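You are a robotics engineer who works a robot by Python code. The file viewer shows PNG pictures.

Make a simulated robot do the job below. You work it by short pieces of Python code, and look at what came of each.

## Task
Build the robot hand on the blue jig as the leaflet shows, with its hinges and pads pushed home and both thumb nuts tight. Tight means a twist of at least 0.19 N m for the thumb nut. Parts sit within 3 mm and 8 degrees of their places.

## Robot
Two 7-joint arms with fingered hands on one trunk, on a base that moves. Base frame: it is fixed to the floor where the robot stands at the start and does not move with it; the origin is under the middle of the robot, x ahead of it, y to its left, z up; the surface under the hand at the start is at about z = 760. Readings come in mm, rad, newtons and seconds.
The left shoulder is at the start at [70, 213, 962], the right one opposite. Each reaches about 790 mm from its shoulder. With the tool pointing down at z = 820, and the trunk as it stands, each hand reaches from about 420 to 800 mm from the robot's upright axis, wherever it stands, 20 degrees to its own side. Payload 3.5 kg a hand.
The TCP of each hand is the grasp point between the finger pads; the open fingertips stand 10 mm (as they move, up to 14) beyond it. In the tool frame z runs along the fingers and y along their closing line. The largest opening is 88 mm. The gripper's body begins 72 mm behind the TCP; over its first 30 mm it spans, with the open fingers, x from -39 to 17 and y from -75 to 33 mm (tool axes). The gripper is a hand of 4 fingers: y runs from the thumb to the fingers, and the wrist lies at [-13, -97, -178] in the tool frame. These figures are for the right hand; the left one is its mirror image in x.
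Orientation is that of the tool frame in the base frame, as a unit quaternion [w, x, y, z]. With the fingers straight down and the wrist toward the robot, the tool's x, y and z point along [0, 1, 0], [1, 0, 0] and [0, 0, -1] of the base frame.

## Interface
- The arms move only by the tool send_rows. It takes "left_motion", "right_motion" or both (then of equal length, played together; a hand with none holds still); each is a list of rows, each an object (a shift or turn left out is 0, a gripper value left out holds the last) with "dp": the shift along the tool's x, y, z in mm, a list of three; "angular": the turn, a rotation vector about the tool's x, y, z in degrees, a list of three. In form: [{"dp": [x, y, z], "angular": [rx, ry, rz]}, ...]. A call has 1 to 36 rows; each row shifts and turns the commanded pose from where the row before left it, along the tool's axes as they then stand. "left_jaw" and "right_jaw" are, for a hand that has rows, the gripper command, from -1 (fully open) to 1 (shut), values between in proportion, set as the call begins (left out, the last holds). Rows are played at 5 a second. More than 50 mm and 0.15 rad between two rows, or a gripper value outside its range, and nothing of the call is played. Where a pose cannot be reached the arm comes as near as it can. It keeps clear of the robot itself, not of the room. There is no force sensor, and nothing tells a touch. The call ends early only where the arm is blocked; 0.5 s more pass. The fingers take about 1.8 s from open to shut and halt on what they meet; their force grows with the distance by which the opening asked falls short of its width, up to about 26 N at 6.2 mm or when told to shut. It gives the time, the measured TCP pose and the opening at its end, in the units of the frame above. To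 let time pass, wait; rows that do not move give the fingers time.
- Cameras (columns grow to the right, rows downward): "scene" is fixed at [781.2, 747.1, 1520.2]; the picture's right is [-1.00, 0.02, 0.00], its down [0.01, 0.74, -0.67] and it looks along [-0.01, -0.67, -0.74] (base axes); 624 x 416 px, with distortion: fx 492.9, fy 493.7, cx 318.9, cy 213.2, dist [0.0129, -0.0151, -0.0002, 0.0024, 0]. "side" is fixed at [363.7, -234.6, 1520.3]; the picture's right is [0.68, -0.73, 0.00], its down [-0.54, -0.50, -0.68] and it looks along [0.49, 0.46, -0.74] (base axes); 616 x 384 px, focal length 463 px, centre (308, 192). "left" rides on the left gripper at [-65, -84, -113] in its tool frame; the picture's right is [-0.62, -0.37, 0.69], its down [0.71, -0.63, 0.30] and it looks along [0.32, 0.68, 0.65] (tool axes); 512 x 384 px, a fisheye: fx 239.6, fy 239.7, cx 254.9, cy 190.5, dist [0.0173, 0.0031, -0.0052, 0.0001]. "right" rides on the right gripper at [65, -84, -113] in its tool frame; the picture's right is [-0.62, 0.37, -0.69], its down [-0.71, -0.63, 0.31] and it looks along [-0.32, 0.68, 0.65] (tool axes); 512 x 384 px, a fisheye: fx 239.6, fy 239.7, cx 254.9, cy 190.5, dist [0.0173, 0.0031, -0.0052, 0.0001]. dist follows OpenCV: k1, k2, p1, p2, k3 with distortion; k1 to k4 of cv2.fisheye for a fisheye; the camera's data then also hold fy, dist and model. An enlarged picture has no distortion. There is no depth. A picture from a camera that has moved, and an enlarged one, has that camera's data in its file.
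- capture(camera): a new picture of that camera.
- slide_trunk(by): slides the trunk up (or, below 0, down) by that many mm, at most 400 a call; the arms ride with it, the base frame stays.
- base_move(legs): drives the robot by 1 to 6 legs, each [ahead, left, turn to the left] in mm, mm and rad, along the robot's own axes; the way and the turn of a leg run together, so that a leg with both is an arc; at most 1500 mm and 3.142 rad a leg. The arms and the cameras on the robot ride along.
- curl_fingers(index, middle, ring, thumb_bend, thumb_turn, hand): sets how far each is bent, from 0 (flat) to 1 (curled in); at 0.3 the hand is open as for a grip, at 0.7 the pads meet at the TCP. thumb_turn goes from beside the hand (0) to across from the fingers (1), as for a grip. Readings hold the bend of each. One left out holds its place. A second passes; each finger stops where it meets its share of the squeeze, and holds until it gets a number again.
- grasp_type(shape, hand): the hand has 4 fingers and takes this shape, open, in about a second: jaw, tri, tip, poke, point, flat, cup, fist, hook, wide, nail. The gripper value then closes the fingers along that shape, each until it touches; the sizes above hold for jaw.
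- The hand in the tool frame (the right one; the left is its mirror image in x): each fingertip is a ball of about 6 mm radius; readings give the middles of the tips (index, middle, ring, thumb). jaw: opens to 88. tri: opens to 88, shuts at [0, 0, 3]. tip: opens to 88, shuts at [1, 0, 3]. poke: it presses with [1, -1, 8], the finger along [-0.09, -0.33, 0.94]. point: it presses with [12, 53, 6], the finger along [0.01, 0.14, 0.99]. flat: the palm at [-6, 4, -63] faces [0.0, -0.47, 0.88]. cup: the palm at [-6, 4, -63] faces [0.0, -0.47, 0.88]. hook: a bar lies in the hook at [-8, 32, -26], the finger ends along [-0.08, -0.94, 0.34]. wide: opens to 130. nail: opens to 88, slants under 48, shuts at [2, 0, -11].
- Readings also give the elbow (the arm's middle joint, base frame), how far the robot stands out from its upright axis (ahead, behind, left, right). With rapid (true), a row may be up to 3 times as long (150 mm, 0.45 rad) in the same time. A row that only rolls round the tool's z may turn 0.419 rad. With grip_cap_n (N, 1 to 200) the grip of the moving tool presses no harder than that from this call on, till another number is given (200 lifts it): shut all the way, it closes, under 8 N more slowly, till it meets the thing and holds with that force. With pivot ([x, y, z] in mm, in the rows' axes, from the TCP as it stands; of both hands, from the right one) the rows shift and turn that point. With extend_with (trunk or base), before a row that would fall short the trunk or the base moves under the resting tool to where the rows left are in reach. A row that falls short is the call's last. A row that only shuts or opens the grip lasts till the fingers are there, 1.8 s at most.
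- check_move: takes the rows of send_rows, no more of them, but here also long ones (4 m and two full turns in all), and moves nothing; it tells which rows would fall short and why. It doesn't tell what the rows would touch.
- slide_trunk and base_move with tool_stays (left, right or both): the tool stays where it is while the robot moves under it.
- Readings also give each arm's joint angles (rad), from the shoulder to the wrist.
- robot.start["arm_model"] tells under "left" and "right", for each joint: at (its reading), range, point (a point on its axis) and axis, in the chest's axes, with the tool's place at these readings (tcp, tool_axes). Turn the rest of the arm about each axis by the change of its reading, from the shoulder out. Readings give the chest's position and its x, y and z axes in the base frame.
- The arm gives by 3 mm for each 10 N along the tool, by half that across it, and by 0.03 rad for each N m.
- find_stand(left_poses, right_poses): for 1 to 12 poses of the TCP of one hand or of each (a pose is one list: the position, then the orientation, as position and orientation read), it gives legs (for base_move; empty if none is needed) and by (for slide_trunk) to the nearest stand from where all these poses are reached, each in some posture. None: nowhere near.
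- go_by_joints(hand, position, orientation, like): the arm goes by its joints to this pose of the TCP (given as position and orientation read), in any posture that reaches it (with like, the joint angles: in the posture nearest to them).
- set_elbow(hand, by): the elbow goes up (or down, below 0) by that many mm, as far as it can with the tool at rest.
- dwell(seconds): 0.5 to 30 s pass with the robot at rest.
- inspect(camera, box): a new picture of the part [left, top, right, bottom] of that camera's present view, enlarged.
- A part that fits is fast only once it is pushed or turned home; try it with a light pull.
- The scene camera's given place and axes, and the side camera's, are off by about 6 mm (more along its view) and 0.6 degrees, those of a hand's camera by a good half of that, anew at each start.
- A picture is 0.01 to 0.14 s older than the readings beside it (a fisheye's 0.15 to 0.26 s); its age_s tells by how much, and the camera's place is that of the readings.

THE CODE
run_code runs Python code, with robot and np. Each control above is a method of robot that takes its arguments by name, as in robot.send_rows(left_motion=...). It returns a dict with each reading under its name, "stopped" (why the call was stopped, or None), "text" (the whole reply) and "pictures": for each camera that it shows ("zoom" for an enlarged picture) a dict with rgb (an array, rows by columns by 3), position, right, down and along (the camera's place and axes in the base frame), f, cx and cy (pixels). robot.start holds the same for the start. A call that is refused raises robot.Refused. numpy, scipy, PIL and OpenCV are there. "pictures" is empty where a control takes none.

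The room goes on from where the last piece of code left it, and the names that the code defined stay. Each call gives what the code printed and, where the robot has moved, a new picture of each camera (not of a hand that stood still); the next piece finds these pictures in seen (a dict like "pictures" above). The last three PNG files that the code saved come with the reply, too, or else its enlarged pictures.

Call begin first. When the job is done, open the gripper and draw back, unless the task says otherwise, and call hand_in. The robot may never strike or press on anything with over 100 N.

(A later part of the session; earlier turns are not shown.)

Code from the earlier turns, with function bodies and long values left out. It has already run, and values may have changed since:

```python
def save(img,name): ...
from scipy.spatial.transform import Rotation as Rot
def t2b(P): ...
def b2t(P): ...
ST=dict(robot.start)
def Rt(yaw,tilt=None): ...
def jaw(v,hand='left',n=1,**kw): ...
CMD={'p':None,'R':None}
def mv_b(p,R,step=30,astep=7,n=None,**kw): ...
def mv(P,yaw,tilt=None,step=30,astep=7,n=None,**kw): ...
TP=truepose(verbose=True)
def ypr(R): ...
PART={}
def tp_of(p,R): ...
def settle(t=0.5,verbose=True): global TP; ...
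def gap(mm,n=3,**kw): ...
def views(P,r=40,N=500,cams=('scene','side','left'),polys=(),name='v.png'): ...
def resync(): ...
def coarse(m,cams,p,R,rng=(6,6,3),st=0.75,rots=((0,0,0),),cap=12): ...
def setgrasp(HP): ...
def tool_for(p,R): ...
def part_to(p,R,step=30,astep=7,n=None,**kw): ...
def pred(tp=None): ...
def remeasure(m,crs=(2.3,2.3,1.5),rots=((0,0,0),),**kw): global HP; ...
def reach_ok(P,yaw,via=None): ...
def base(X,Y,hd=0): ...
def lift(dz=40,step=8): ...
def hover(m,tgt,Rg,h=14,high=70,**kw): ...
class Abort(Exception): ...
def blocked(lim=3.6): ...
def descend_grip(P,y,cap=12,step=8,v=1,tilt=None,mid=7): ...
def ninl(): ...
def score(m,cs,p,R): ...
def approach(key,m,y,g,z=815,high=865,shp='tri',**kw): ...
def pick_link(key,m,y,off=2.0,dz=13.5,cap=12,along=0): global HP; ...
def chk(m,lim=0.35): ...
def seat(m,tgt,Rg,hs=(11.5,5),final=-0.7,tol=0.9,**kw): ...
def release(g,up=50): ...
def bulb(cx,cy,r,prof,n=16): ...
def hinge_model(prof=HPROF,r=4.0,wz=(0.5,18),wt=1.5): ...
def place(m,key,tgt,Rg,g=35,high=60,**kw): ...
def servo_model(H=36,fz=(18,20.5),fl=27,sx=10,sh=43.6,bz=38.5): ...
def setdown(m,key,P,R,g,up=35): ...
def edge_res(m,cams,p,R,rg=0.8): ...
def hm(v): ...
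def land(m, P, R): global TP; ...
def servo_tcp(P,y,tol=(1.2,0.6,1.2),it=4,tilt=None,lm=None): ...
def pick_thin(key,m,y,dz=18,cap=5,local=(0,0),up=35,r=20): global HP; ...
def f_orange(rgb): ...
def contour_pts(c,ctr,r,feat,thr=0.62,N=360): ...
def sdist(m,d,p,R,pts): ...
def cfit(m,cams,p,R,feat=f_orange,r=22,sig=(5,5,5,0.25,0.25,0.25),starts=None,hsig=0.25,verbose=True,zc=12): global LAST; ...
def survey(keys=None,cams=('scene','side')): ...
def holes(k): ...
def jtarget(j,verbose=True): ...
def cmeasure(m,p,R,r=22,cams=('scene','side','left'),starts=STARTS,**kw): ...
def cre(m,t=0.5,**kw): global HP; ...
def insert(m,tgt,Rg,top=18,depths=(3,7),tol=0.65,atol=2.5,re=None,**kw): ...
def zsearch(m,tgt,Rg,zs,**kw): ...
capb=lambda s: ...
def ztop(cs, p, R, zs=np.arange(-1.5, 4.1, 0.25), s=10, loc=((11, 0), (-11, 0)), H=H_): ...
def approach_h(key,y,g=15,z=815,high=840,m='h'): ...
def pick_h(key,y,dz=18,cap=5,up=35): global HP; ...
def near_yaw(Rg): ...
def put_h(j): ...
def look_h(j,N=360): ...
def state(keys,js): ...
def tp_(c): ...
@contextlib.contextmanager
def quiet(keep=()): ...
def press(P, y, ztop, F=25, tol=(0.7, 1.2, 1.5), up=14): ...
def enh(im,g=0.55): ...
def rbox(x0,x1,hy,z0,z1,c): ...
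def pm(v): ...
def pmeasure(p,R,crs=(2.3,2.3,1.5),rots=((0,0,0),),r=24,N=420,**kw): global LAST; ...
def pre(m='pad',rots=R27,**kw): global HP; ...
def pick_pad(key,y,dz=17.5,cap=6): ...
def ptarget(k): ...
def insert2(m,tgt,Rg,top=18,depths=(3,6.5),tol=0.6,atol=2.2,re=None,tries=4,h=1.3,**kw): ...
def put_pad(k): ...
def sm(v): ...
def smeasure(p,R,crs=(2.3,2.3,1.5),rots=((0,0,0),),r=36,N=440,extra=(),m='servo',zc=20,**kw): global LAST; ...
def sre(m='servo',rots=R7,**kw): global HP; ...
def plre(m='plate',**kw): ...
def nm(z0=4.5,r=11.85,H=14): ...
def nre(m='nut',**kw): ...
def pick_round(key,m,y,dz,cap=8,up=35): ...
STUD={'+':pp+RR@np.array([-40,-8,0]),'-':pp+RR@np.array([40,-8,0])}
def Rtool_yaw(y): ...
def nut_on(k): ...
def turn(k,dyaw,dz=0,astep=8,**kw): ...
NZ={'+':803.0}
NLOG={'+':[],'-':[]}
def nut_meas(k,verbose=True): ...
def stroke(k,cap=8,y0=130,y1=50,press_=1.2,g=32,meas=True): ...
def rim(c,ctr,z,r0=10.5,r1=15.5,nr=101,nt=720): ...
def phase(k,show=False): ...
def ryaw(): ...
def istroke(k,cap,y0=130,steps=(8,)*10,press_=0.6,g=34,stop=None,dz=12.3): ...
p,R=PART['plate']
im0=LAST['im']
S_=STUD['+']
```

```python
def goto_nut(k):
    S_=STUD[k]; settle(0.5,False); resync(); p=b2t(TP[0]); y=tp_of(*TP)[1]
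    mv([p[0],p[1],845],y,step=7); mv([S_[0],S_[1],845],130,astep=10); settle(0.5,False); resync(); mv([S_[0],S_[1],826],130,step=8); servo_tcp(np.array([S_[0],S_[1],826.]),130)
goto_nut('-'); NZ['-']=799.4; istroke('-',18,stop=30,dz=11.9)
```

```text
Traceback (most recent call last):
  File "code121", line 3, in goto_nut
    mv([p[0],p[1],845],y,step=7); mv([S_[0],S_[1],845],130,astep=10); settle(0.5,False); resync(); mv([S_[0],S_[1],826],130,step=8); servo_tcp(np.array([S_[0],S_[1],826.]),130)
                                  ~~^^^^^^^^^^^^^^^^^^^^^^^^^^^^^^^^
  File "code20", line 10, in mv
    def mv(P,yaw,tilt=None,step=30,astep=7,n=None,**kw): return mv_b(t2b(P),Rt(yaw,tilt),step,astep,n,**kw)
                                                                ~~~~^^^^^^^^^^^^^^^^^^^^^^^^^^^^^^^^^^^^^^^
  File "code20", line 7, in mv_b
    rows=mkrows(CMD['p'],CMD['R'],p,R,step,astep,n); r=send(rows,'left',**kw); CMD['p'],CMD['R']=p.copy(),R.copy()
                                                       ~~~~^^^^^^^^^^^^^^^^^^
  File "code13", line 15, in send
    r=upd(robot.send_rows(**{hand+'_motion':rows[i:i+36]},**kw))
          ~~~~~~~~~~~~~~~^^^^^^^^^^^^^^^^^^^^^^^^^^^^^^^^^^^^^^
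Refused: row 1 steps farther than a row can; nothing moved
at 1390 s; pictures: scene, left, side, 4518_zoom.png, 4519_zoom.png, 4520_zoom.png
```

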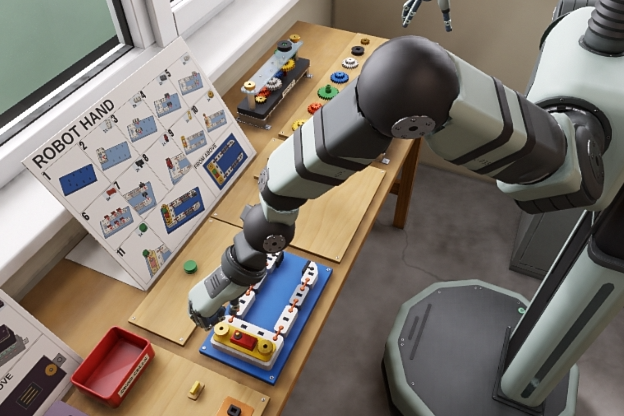

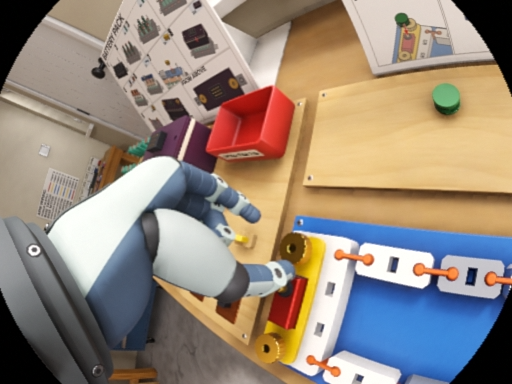

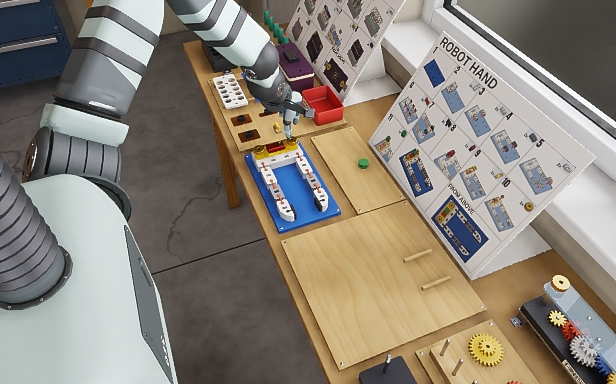

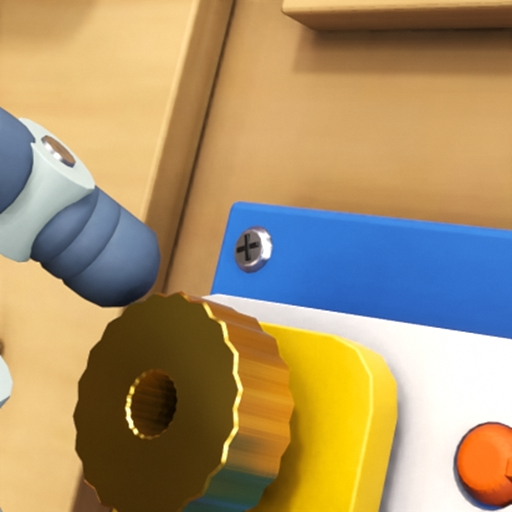

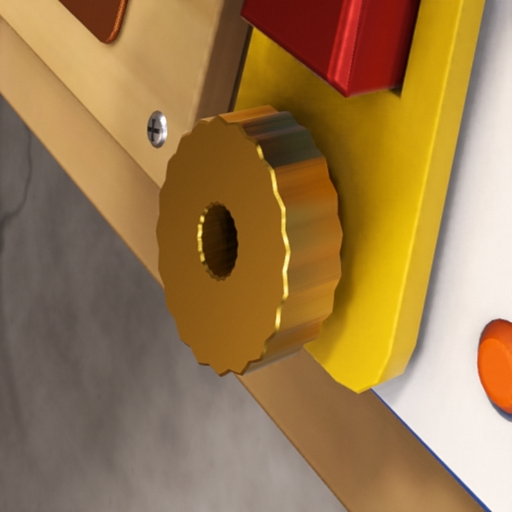

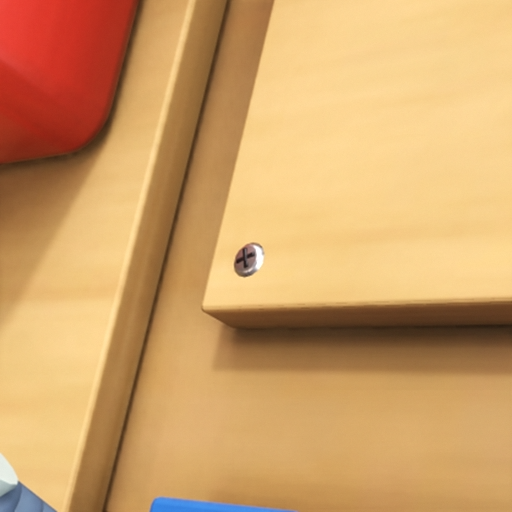

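```python
def goto_nut(k):
    S_=STUD[k]; settle(0.5,False); resync(); p=b2t(TP[0]); y=tp_of(*TP)[1]
    mv([p[0],p[1],845],y,step=7); mv([S_[0],S_[1],845],130); settle(0.5,False); resync(); mv([S_[0],S_[1],826],130,step=8); servo_tcp(np.array([S_[0],S_[1],826.]),130)
goto_nut('-'); NZ['-']=799.4; istroke('-',18,stop=30,dz=11.9)
```

```text
tcp err (tool axes) [0.39 0.29 0.58]
  fit [-40.55  86.91 799.37] yaw 0.00 lean [-0.32  1.02] inl ['18/150', '83/150', '108/146']
   closed: nut turned 3.0 gap 18.2 [-4.4, 12.0, 3.0] [-0.6, -12.6, 1.6]
   cmd   8 hand 7.95 (read 7.95) nut 0.9 (step 0.9; amp 0.17 n 202) gap 18.1 [-3.4, 12.2, 2.4] [-2.8, -12.6, 1.5] [-38.03  88.88 810.58]
   cmd  16 hand 15.79 (read 15.75) nut 2.7 (step 1.8; amp 0.17 n 200) gap 18.1 [-3.2, 13.7, 3.3] [-4.2, -13.3, 1.7] [-37.97  88.39 810.98]
   cmd  24 hand 23.71 (read 23.66) nut 9.2 (step 6.5; amp 0.21 n 142) gap 18.3 [-4.2, 13.0, 3.3] [-4.3, -12.8, 1.5] [-37.78  87.67 810.64]
   cmd  32 hand 31.80 (read 31.86) nut 5.6 (step -3.6; amp 0.20 n 160) gap 17.3 [-1.0, 13.2, 2.5] [-2.6, -12.3, 1.1] [-36.1   87.52 810.19]
   cmd  40 hand 39.76 (read 39.77) nut 5.2 (step -0.4; amp 0.22 n 154) gap 17.1 [-1.0, 13.2, 2.5] [-3.3, -11.9, 0.8] [-36.07  86.93 810.89]
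   opened: spring pnp -0.00 read 0.00; nut 1.6
at 1409 s; pictures: scene, left, side, v.png
```

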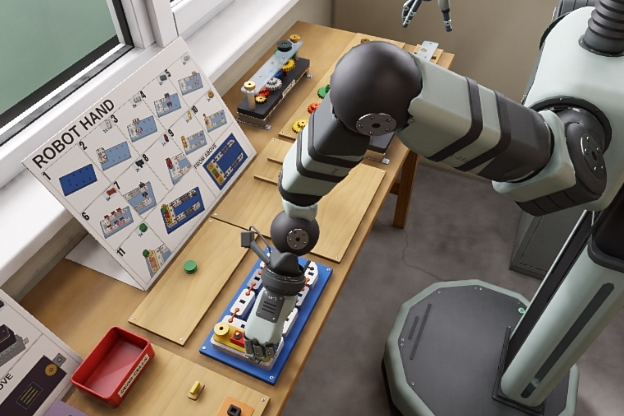

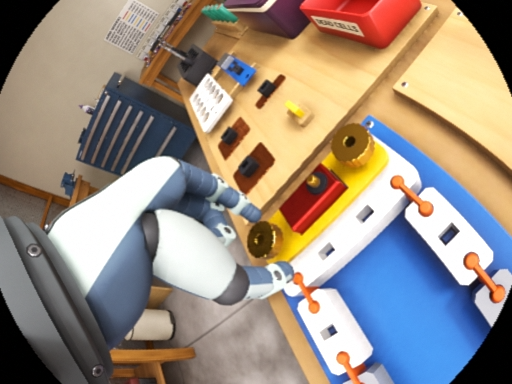

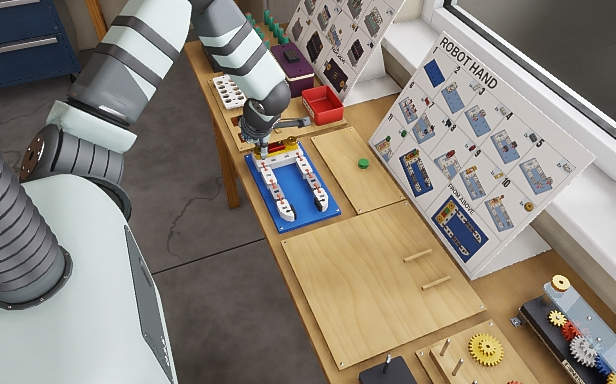

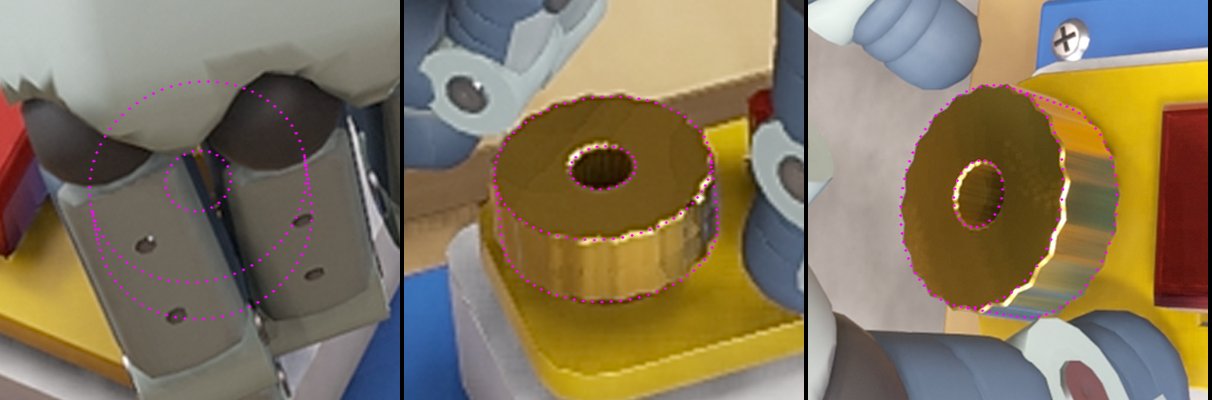

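```python
def nut_in_tool(k):
    c=phase(k)[3]; return TP[1].T@(t2b(np.array([c[0],c[1],NZ[k]]))-TP[0]),c
def tstroke(k,cap,y0=130,steps=(8,)*10,g=34,stop=None,dz=11.6,xo=-0.4,press_=0.4):
    S_=STUD[k]; resync(); P=np.array([S_[0],S_[1],NZ[k]+dz]); mv(P,y0,step=3,astep=12)
    for it in range(9):
        settle(0.5,False); e,c=nut_in_tool(k); e=e-[xo,-0.5,dz]
        if abs(e[0])<0.35 and abs(e[1])<0.9 and abs(e[2])<0.7: break
        resync(); mv_b(TP[0]+TP[1]@e,Rt(y0),step=3)
    else: print('not centred',e); return
    print('  centred',it,e,c); C_=t2b(np.array([c[0],c[1],800.])); ph=phase(k)[0]
    jaw(1,n=2,grip_cap_n=cap); settle(0.5,False); y00=tp_of(*TP)[1]; r00=ryaw(); p2=phase(k)[0]; tot=(p2-ph+9)%18-9; ph=p2; print('   closed: nut turned %.1f'%tot,'gap',ST['left_finger_gap'],ST['left_fingertips'][0],ST['left_fingertips'][3],nut_in_tool(k)[0]); cm=0; tot=0; resync()
    for j,s in enumerate(steps):
        Q=Rot.from_euler('z',-s,degrees=True).as_matrix(); mv_b(C_+Q@(CMD['p']-C_)-[0,0,press_ if j==0 else 0.02],Q@CMD['R'],astep=4)
        cm+=s; settle(0.5,False); f=phase(k); d=(f[0]-ph+s/2+9)%18-9-s/2; ph=f[0]; tot+=d
        p,y,tl=tp_of(*TP); ft=ST['left_fingertips']; e=TP[1].T@(t2b(np.array([f[3][0],f[3][1],NZ[k]]))-TP[0])
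        print('   cmd %3d hand %.2f nut %.1f (step %.1f; n %d)'%(cm,y00-y,-tot,-d,f[2]),'gap',ST['left_finger_gap'],ft[0],ft[3],e)
        if stop and (cm+tot)>stop: break
    ya,ra=tp_of(*TP)[1],ryaw(); gap(g); settle(0.7,False); f=phase(k); sp=ya-tp_of(*TP)[1]
    print('   opened: spring pnp %.2f read %.2f (%.2f Nm); nut %.1f'%(sp,ra-ryaw(),np.radians(ra-ryaw())/0.03,-((f[0]-ph+9)%18-9)))
NZ['-']=799.35; tstroke('-',22,stop=25)
```

```text
centred 3 [ 0.08 -0.24 -0.19] [-40.86  87.27]
   closed: nut turned -0.1 gap 14.4 [-0.5, 12.1, 2.7] [-0.2, -16.3, 1.2] [-0.32 -0.98 11.45]
   cmd   8 hand 7.69 nut 0.2 (step 0.2; n 411) gap 13.5 [-0.6, 11.6, 4.0] [-2.1, -16.5, 1.8] [-1.05 -0.85 11.63]
   cmd  16 hand 15.69 nut 2.4 (step 2.2; n 391) gap 13.6 [0.7, 13.0, 4.2] [-2.1, -16.6, 1.8] [-1.41 -0.41 11.74]
   cmd  24 hand 23.89 nut 15.3 (step 12.8; n 426) gap 13.2 [0.7, 13.0, 4.2] [-0.1, -15.6, 1.8] [-0.51 -0.56 11.14]
   cmd  32 hand 31.85 nut 23.6 (step 8.3; n 431) gap 13.3 [-0.5, 12.2, 3.6] [-0.1, -15.6, 1.8] [-0.86 -1.2  10.47]
   cmd  40 hand 39.78 nut 31.2 (step 7.7; n 420) gap 13.3 [0.6, 13.4, 4.4] [-0.1, -15.6, 1.8] [-0.53 -0.78 10.84]
   cmd  48 hand 47.73 nut 38.3 (step 7.0; n 402) gap 13.2 [0.6, 13.4, 4.4] [-0.1, -15.6, 1.8] [-0.26 -0.33 11.36]
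   cmd  56 hand 55.64 nut 45.6 (step 7.3; n 371) gap 13.2 [0.6, 13.4, 4.4] [-0.1, -15.6, 1.8] [-0.66 -0.8  11.1 ]
   cmd  64 hand 63.92 nut 53.0 (step 7.4; n 353) gap 13.2 [0.6, 13.4, 4.4] [-0.1, -15.6, 1.8] [-0.21 -0.76 10.96]
   cmd  72 hand 71.90 nut 59.9 (step 6.8; n 425) gap 13.2 [0.6, 13.4, 4.4] [-0.1, -15.6, 1.8] [-0.59 -1.16 10.46]
   cmd  80 hand 79.55 nut 67.0 (step 7.1; n 380) gap 13.1 [0.6, 13.4, 4.4] [-0.7, -15.6, 1.5] [-0.62 -1.28 10.93]
   opened: spring pnp 0.36 read 0.41 (0.24 Nm); nut -1.7
at 1431 s; pictures: scene, left, side, 4680_zoom.png, 4681_zoom.png, 4682_zoom.png
```

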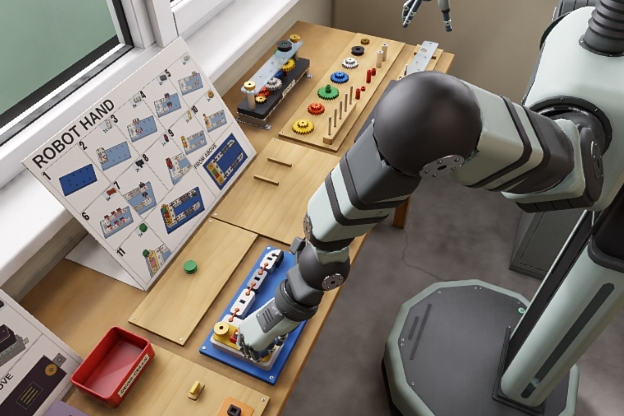

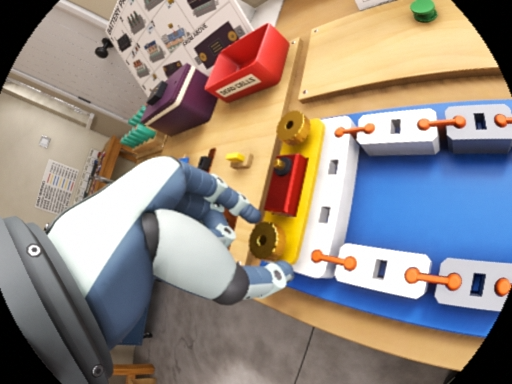

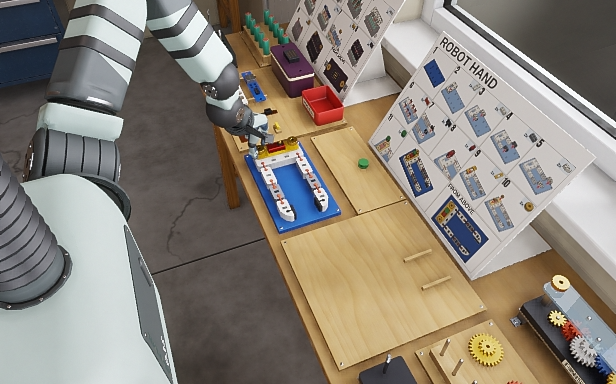

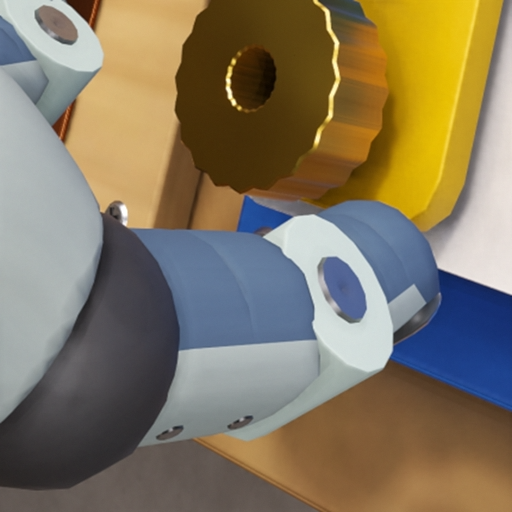

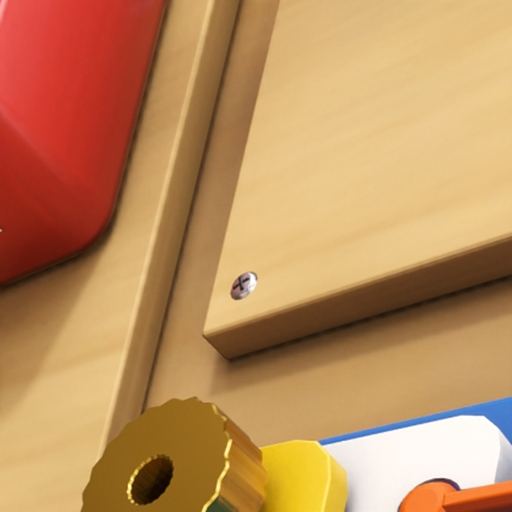

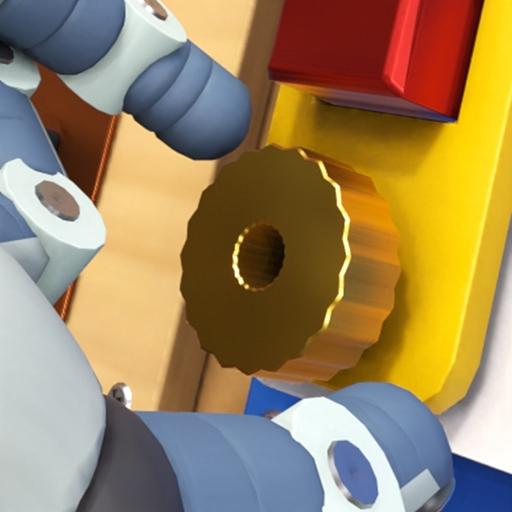

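```python
tstroke('-',26,y0=110,steps=(8,)*5,stop=25)
```

```text
centred 0 [-0.15  0.89 -0.33] [-40.33  88.27]
   closed: nut turned 1.5 gap 17.2 [-1.3, 13.3, 2.6] [-0.5, -13.8, 2.1] [ 0.4   0.78 10.72]
   cmd   8 hand 7.48 nut -0.1 (step -0.1; n 338) gap 17.2 [-1.3, 13.3, 2.6] [-1.9, -14.2, 2.9] [-0.87  0.22 10.36]
   cmd  16 hand 15.39 nut 1.2 (step 1.3; n 348) gap 16.6 [-0.6, 13.9, 3.2] [-3.8, -14.1, 2.0] [-0.96  0.42 10.79]
   cmd  24 hand 23.40 nut 2.4 (step 1.2; n 332) gap 16.5 [-0.7, 15.0, 2.9] [-4.8, -12.2, 2.1] [-1.36  1.06 10.56]
   cmd  32 hand 31.14 nut 11.3 (step 8.9; n 349) gap 16.9 [-0.7, 15.0, 2.9] [-2.6, -13.8, 2.1] [-0.67  0.98 10.66]
   cmd  40 hand 39.27 nut 21.9 (step 10.6; n 330) gap 16.8 [-0.7, 15.0, 2.9] [-1.3, -14.2, 1.7] [-0.23  0.9  10.68]
   opened: spring pnp 0.50 read 0.36 (0.21 Nm); nut -1.0
at 1445 s; pictures: scene, left, side, 4731_zoom.png, 4732_zoom.png, 4733_zoom.png
```

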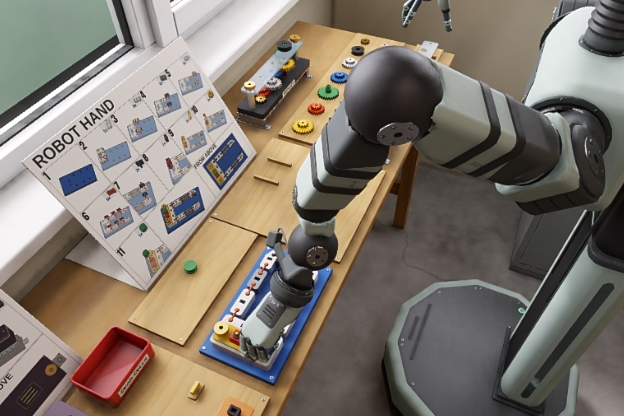

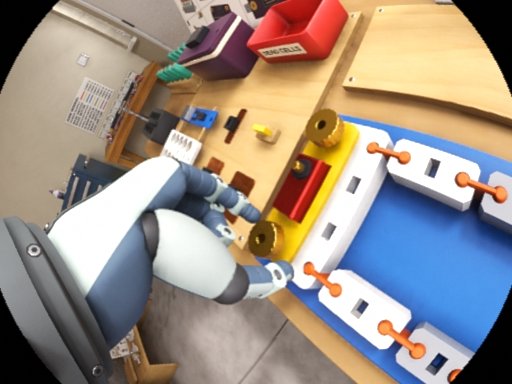

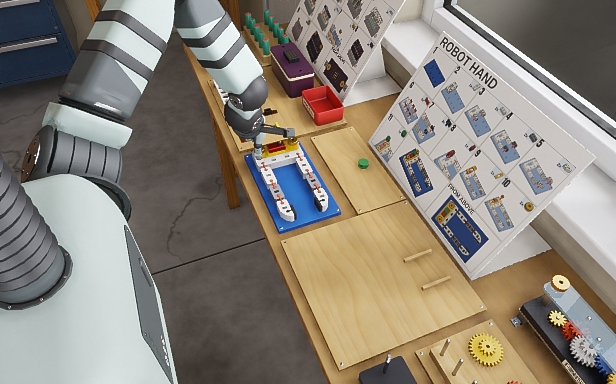

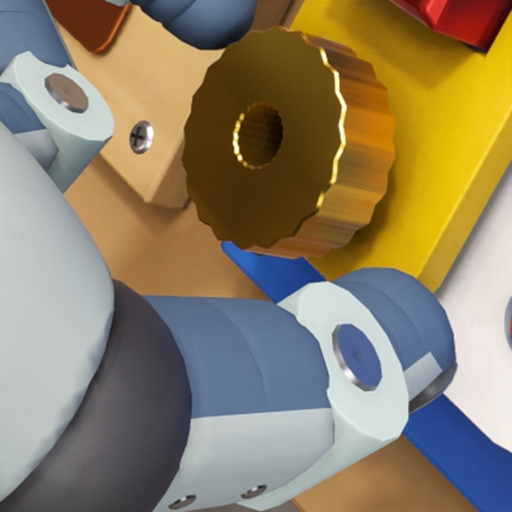

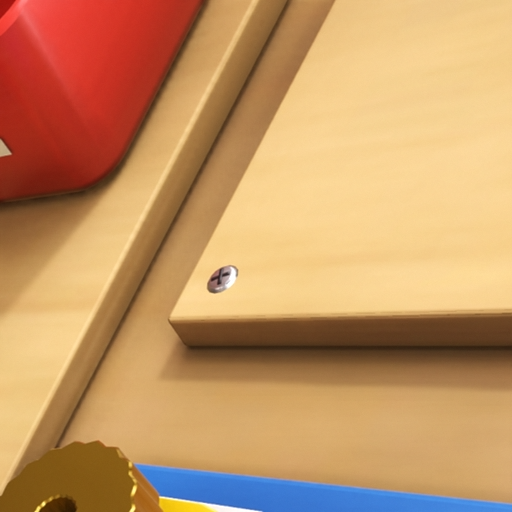

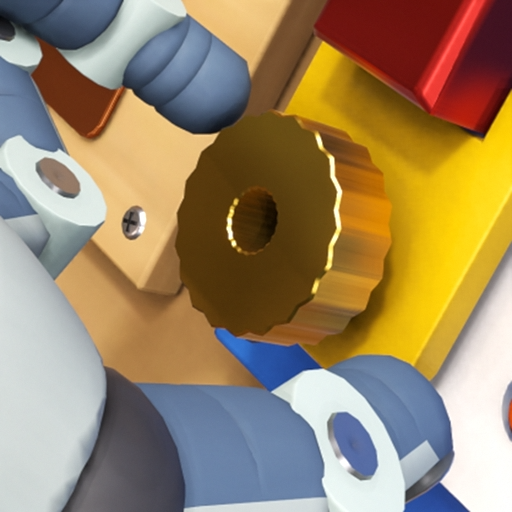

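```python
tstroke('-',26,y0=130,steps=(8,)*10,stop=45)
```

```text
centred 6 [-0.3   0.85  0.53] [-39.87  88.33]
   closed: nut turned 0.1 gap 16.4 [-0.2, 13.9, 3.5] [0.1, -14.2, 1.9] [-0.83  0.85 11.96]
   cmd   8 hand 7.24 nut 0.3 (step 0.3; n 386) gap 16.5 [-0.2, 13.9, 3.5] [-3.2, -14.1, 2.2] [-1.81  0.74 11.48]
   cmd  16 hand 15.39 nut 0.7 (step 0.4; n 361) gap 16.4 [-0.2, 13.9, 3.5] [-4.2, -13.7, 2.5] [-2.54  0.47 11.33]
   cmd  24 hand 23.17 nut 3.2 (step 2.5; n 358) gap 16.5 [-0.2, 13.9, 3.5] [-4.8, -14.3, 1.5] [-2.36  0.66 11.6 ]
   cmd  32 hand 31.26 nut 13.3 (step 10.1; n 381) gap 16.6 [-0.2, 13.9, 3.5] [-3.5, -13.9, 1.9] [-1.83  0.11 11.06]
   cmd  40 hand 39.16 nut 21.5 (step 8.3; n 389) gap 16.7 [-0.2, 13.9, 3.5] [-1.3, -15.0, 3.1] [-1.57  0.03 11.04]
   cmd  48 hand 47.18 nut 22.6 (step 1.0; n 419) gap 11.0 [-3.4, -0.7, -1.4] [4.2, 10.3, -7.8] [ -5.15 -12.68  11.32]
   cmd  56 hand 55.14 nut 23.1 (step 0.5; n 438) gap 8.9 [-3.4, -0.7, -1.4] [4.9, 9.7, -5.9] [ -7.4  -11.88  11.24]
   cmd  64 hand 63.23 nut 23.5 (step 0.5; n 586) gap 5.8 [-3.5, -1.5, 0.4] [4.9, 9.7, -5.9] [ -9.05 -10.75  12.33]
   cmd  72 hand 71.06 nut 23.2 (step -0.3; n 518) gap 5.2 [-3.1, -2.4, -0.3] [4.9, 9.7, -5.9] [-10.31 -10.32  11.77]
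   opened: spring pnp 0.64 read 0.51 (0.30 Nm); nut -0.4
at 1471 s; pictures: scene, left, side, 4833_zoom.png, 4834_zoom.png, 4835_zoom.png
```

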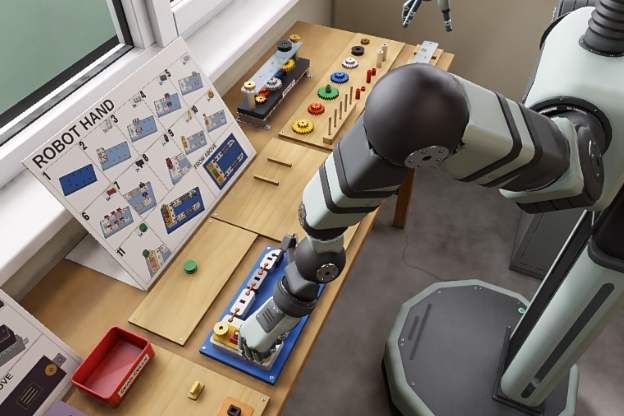

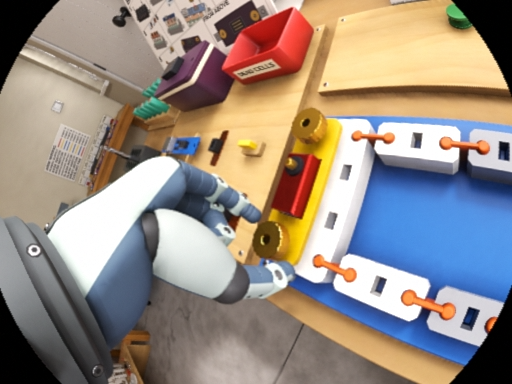

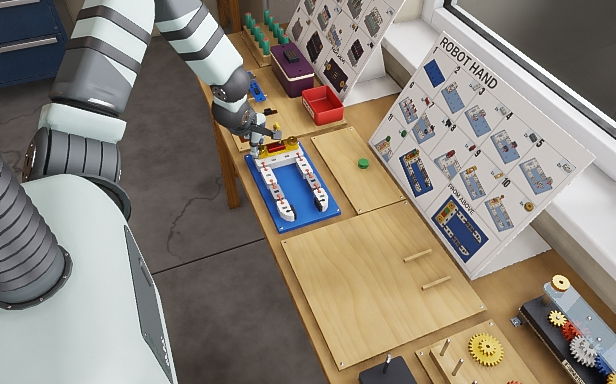

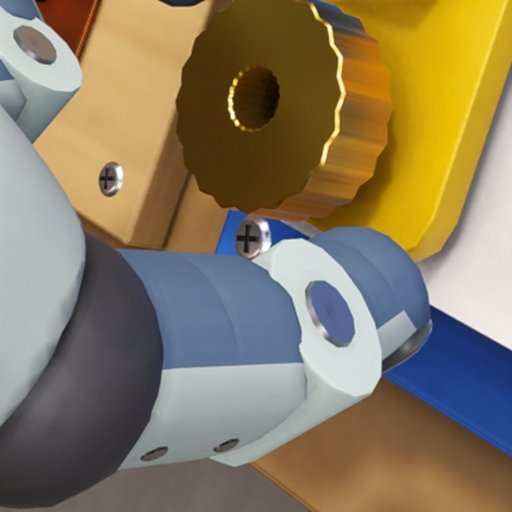

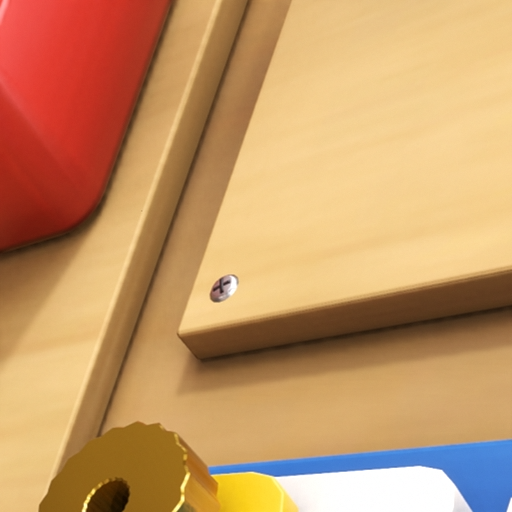

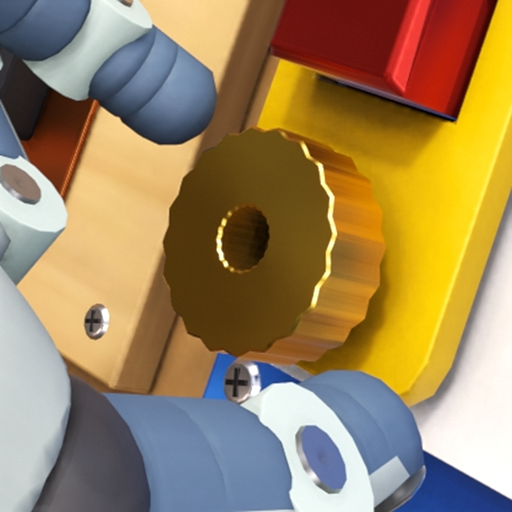

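```python
settle(0.5); print(nut_in_tool('-'))
resync(); p=b2t(TP[0]); mv([p[0],p[1],850],tp_of(*TP)[1],step=6); mv([-20,45,860],90); settle(0.5)
p,R=PART['plate']; q=smeasure(p,R,m='plate',zc=3,r=62,crs=None,N=520); im0=LAST['im']
for k in '-+':
    z0=NZ[k]; nut_meas(k); print(k,z0,NZ[k])
save(im0,'v.png')
```

```text
pnp ['J2', 'T1'] res 0.2 d [ 0.01 -0.93 -0.1 ]
  TCP [-40.91  90.43 811.4 ] yaw 58.16 tilt [ 0.23 -0.26] true-cmd [-0.24  2.03  0.65] gap 36.1
(array([-2.01, -1.32, 12.06]), array([-39.88,  88.18]))
  pnp ['J1', 'T1'] res 0.2 d [-0.77 -0.75  0.06]
  TCP [-22.35  44.92 860.76] yaw 89.64 tilt [-0.04 -0.05] true-cmd [-2.35 -0.08  0.76] gap 36.1
  fit [  0.26  87.98 794.75] yaw -0.27 lean [-0.48 -1.35] inl ['381/580', '199/580', '236/560']
  fit [-39.85  87.9  799.32] yaw 0.00 lean [0.45 1.47] inl ['107/150', '116/150', '116/148']
- 799.35 799.3191650589663
  fit [ 40.18  87.74 799.53] yaw 0.00 lean [0.35 1.28] inl ['104/150', '110/150', '115/148']
+ 799.6325204284379 799.5326291415386
at 1475 s; pictures: scene, left, side, v.png
```

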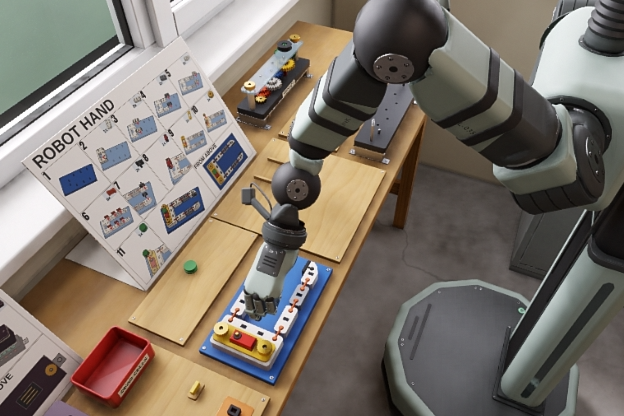

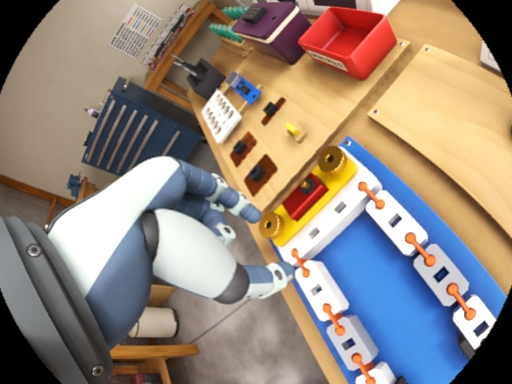

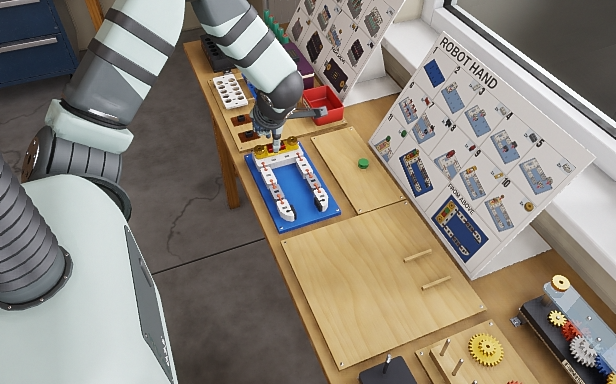

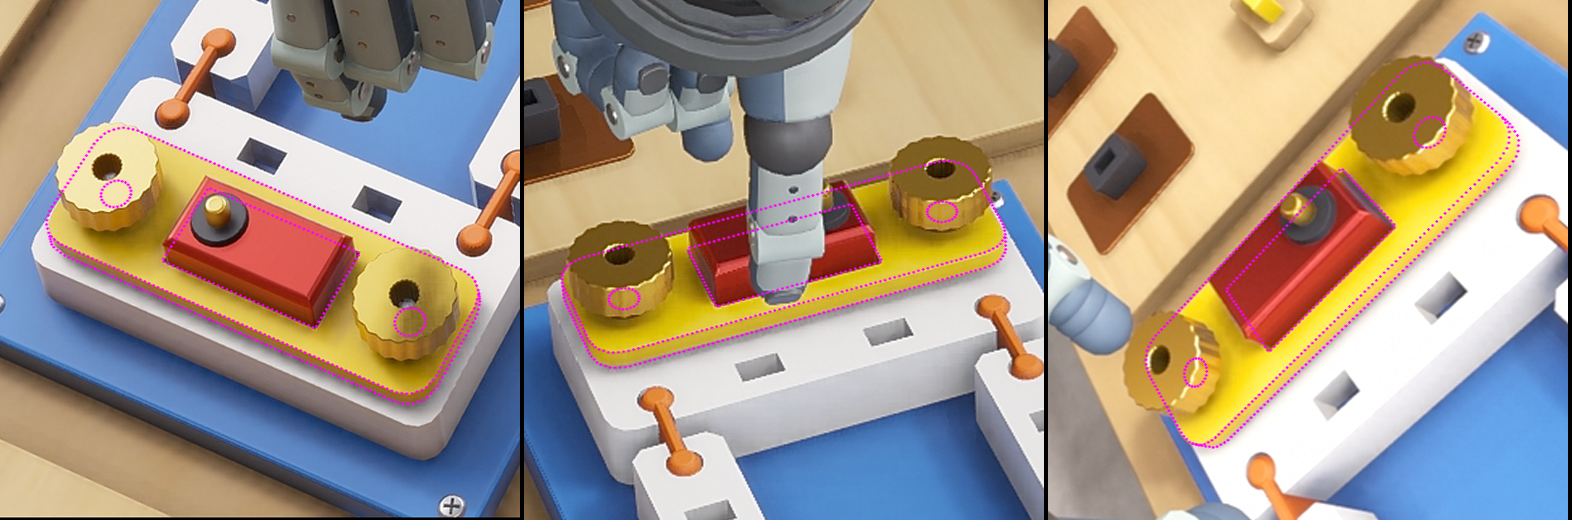

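```python
def tstroke(k,cap,y0=130,steps=(8,)*10,g=34,stop=None,dz=11.6,xo=-0.4,press_=0.4,lagmax=0.8):
    S_=STUD[k]; resync(); P=np.array([S_[0],S_[1],NZ[k]+dz]); mv(P,y0,step=3,astep=12)
    for it in range(12):
        settle(0.5,False); e,c=nut_in_tool(k); e=e-[xo,-0.8,dz]
        if abs(e[0])<0.35 and abs(e[1])<0.7 and abs(e[2])<0.7: break
        resync(); mv_b(TP[0]+TP[1]@e,Rt(y0),step=3)
    else: print('not centred',e); return
    print('  centred',it,e,c); C_=t2b(np.array([c[0],c[1],800.])); ph=phase(k)[0]
    jaw(1,n=2,grip_cap_n=cap); settle(0.5,False); y00=tp_of(*TP)[1]; r00=ryaw(); p2=phase(k)[0]; tot=(p2-ph+9)%18-9; ph=p2; print('   closed: nut turned %.1f'%tot,'gap',ST['left_finger_gap'],ST['left_fingertips'][0],ST['left_fingertips'][3],nut_in_tool(k)[0]); cm=0; tot=0; resync(); lags=[]
    for j,s in enumerate(steps):
        Q=Rot.from_euler('z',-s,degrees=True).as_matrix(); mv_b(C_+Q@(CMD['p']-C_)-[0,0,press_ if j==0 else 0.02],Q@CMD['R'],astep=4)
        cm+=s; settle(0.5,False); f=phase(k); d=(f[0]-ph+s/2+9)%18-9-s/2; ph=f[0]; tot+=d
        p,y,tl=tp_of(*TP); ft=ST['left_fingertips']; e=TP[1].T@(t2b(np.array([f[3][0],f[3][1],NZ[k]]))-TP[0]); lags.append(cm-(y00-y))
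        print('   cmd %3d lag %.2f nut %.1f (step %.1f; n %d)'%(cm,lags[-1],-tot,-d,f[2]),'gap',ST['left_finger_gap'],ft[0],ft[3],e)
        if (stop and (cm+tot)>stop) or abs(e[0])>2.6 or abs(e[1]+0.5)>2.5 or (len(lags)>1 and np.mean(lags[-2:])>lagmax): break
    ya,ra=tp_of(*TP)[1],ryaw(); gap(g); settle(0.7,False); f=phase(k); sp=ya-tp_of(*TP)[1]
    print('   opened: spring pnp %.2f read %.2f (%.2f Nm); nut %.1f'%(sp,ra-ryaw(),np.radians(ra-ryaw())/0.03,-((f[0]-ph+9)%18-9)))
goto_nut('+'); NZ['+']=799.5; tstroke('+',24,y0=115,steps=(8,)*6,stop=25,lagmax=0.7)
```

```text
tcp err (tool axes) [-0.43 -0.04  0.23]
  centred 11 [-0.14 -0.3  -0.11] [39.99 88.06]
   closed: nut turned 1.5 gap 15.9 [-1.4, 13.0, 2.8] [-0.1, -14.6, 1.9] [-0.04 -0.01 11.32]
   cmd   8 lag 0.10 nut 0.5 (step 0.5; n 313) gap 15.9 [0.8, 13.5, 2.8] [-2.1, -15.0, 2.1] [-1.81  0.15 10.88]
   cmd  16 lag 0.38 nut 2.0 (step 1.5; n 321) gap 16.0 [0.6, 12.2, 3.5] [-3.3, -14.4, 1.7] [-1.95  0.27 11.29]
   cmd  24 lag 0.53 nut 3.8 (step 1.8; n 334) gap 15.9 [0.6, 12.2, 3.5] [-3.1, -15.2, 2.2] [-1.78  0.24 11.55]
   cmd  32 lag 0.67 nut 12.9 (step 9.1; n 342) gap 15.9 [0.6, 12.2, 3.5] [-1.3, -14.8, 1.7] [-1.67  0.43 11.48]
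   cmd  40 lag 0.37 nut 22.8 (step 9.9; n 325) gap 15.6 [0.6, 12.2, 3.5] [-0.7, -15.1, 2.0] [-1.34  0.43 11.59]
   cmd  48 lag 0.59 nut 29.5 (step 6.8; n 276) gap 15.6 [0.6, 12.2, 3.5] [-0.7, -15.1, 2.0] [-1.46  0.31 11.58]
   opened: spring pnp 0.30 read 0.36 (0.21 Nm); nut -1.3
at 1506 s; pictures: scene, left, side, 4992_zoom.png, 4993_zoom.png, 4994_zoom.png
```

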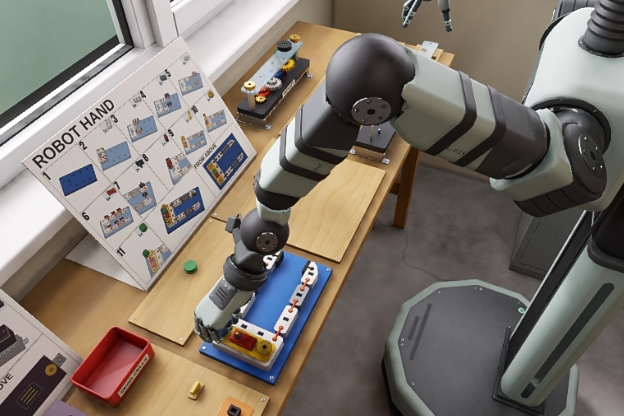

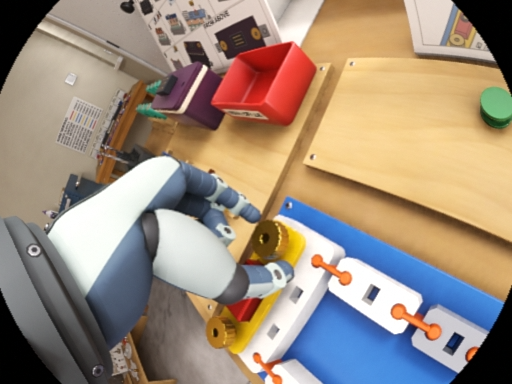

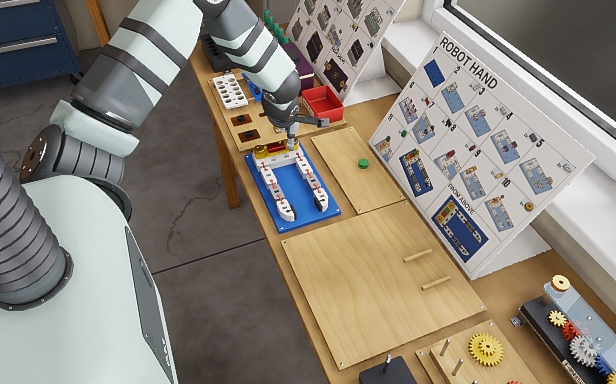

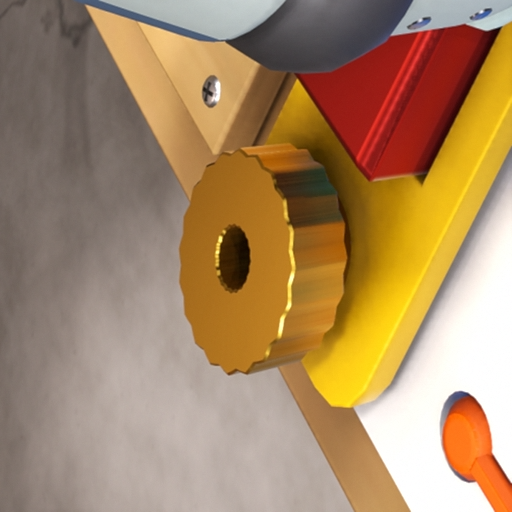

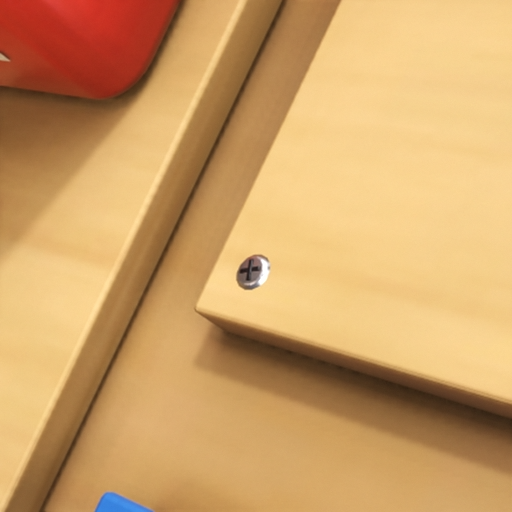

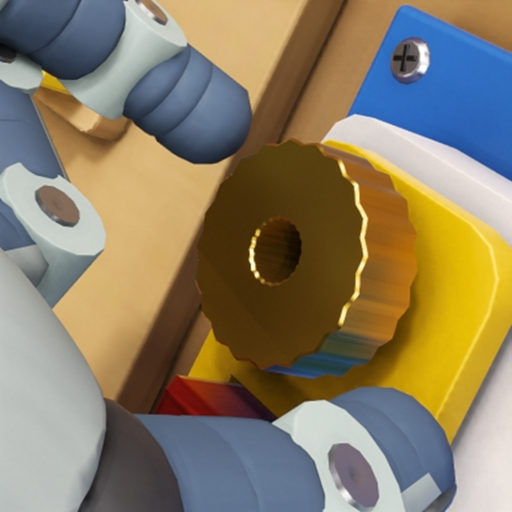

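```python
tstroke('+',26,y0=115,steps=(8,8,8,6,5,5),stop=25,lagmax=0.9,xo=-0.1)
```

```text
centred 6 [-0.12  0.27  0.02] [39.92 87.42]
   closed: nut turned 0.1 gap 14.7 [-0.3, 13.0, 2.6] [-1.4, -15.1, 2.3] [-0.32 -0.47 11.47]
   cmd   8 lag 0.16 nut 0.6 (step 0.6; n 275) gap 15.3 [-0.3, 13.0, 2.6] [-2.7, -15.6, 2.0] [-1.11  0.03 11.92]
   cmd  16 lag 0.10 nut 1.5 (step 0.9; n 258) gap 15.0 [-0.3, 13.0, 2.6] [-3.7, -15.5, 2.3] [-1.87 -0.35 11.69]
   cmd  24 lag 0.24 nut 10.8 (step 9.3; n 330) gap 14.9 [-0.3, 13.0, 2.6] [-3.0, -15.1, 1.1] [-1.45 -0.11 11.7 ]
   cmd  30 lag 0.48 nut 6.2 (step -4.6; n 318) gap 15.3 [-0.7, 12.2, 2.4] [1.5, -14.6, 2.0] [-0.47  0.14 11.58]
   cmd  35 lag 0.35 nut 12.4 (step 6.2; n 338) gap 15.1 [-0.7, 12.2, 2.4] [1.5, -14.6, 2.0] [-0.02 -0.1  11.63]
   cmd  40 lag 0.29 nut 14.9 (step 2.5; n 310) gap 15.1 [-0.7, 12.2, 2.4] [-1.7, -14.8, 2.0] [-0.87 -0.08 11.67]
   opened: spring pnp 0.47 read 0.51 (0.30 Nm); nut -1.0
at 1527 s; pictures: scene, left, side, 5085_zoom.png, 5086_zoom.png, 5087_zoom.png
```

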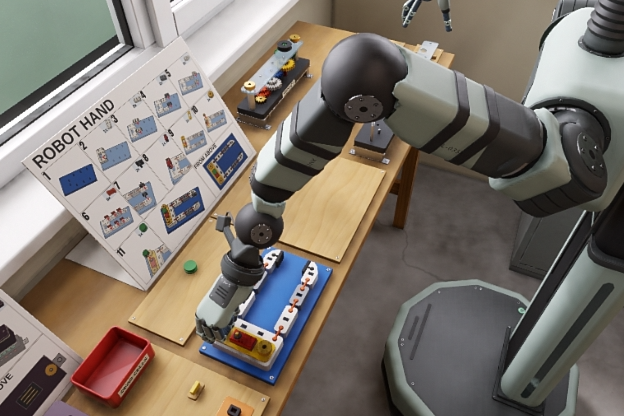

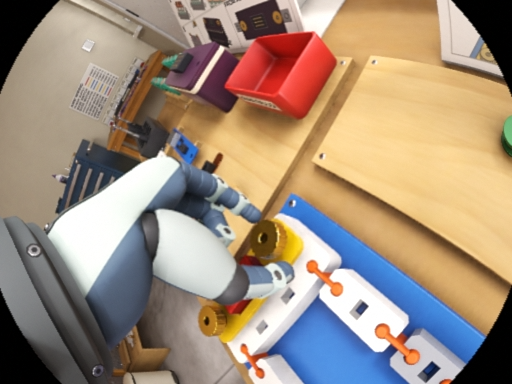

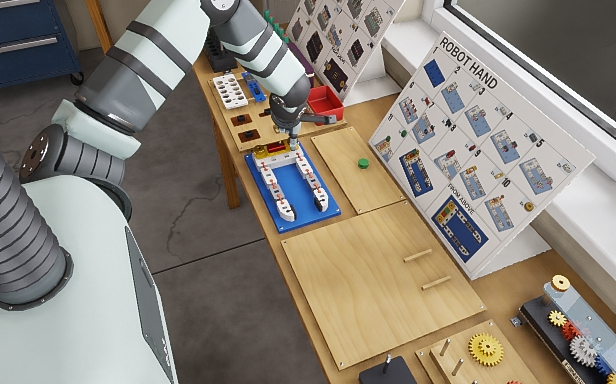

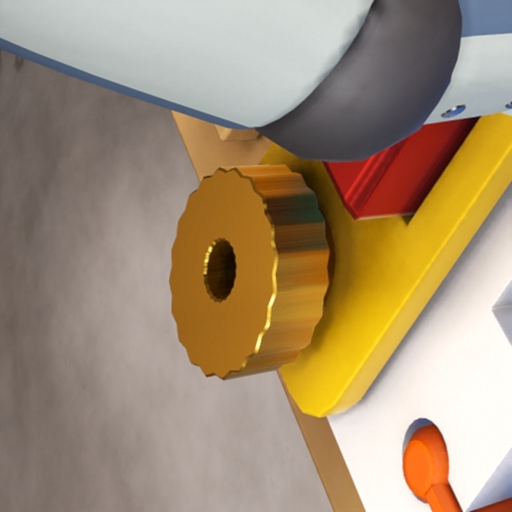

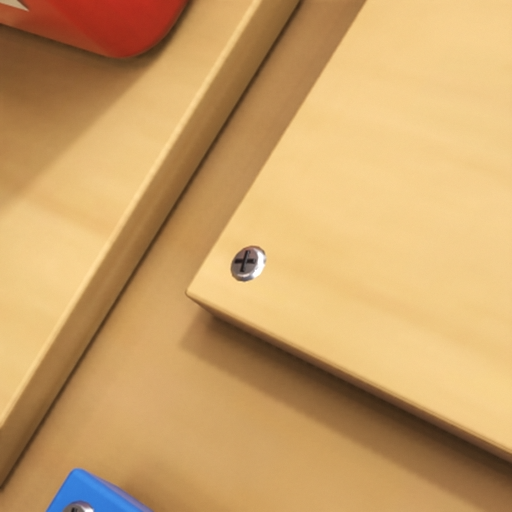

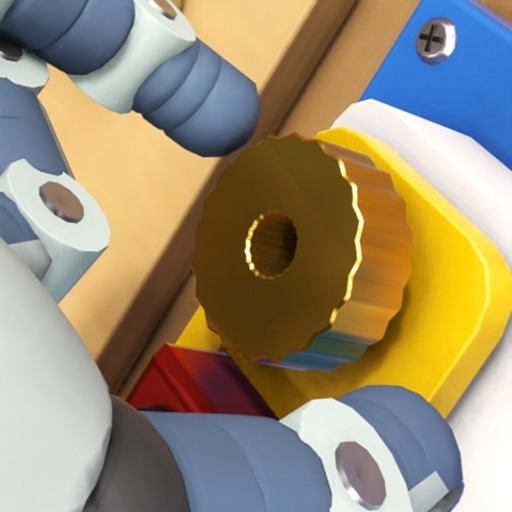

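```python
tstroke('+',26,y0=105,steps=(6,6,5),stop=25,lagmax=0.9,xo=-0.1)
```

```text
centred 5 [-0.12  0.06  0.45] [40.08 87.28]
   closed: nut turned 1.2 gap 14.3 [-0.8, 13.3, 3.5] [1.2, -16.3, 2.1] [-0.41 -1.12 11.03]
   cmd   6 lag 0.13 nut 0.2 (step 0.2; n 314) gap 14.4 [-0.8, 13.3, 3.5] [-1.2, -16.4, 2.3] [-1.07 -0.98 11.27]
   cmd  12 lag -0.09 nut 0.8 (step 0.6; n 355) gap 14.6 [-0.8, 13.3, 3.5] [-2.2, -15.8, 2.2] [-1.72 -1.11 10.73]
   cmd  17 lag 0.25 nut 1.1 (step 0.3; n 356) gap 14.7 [-0.8, 13.3, 3.5] [-2.6, -15.0, 1.9] [-1.87 -0.71 10.9 ]
   opened: spring pnp 0.15 read 0.22 (0.13 Nm); nut 0.2
at 1542 s; pictures: scene, left, side, 5154_zoom.png, 5155_zoom.png, 5156_zoom.png
```

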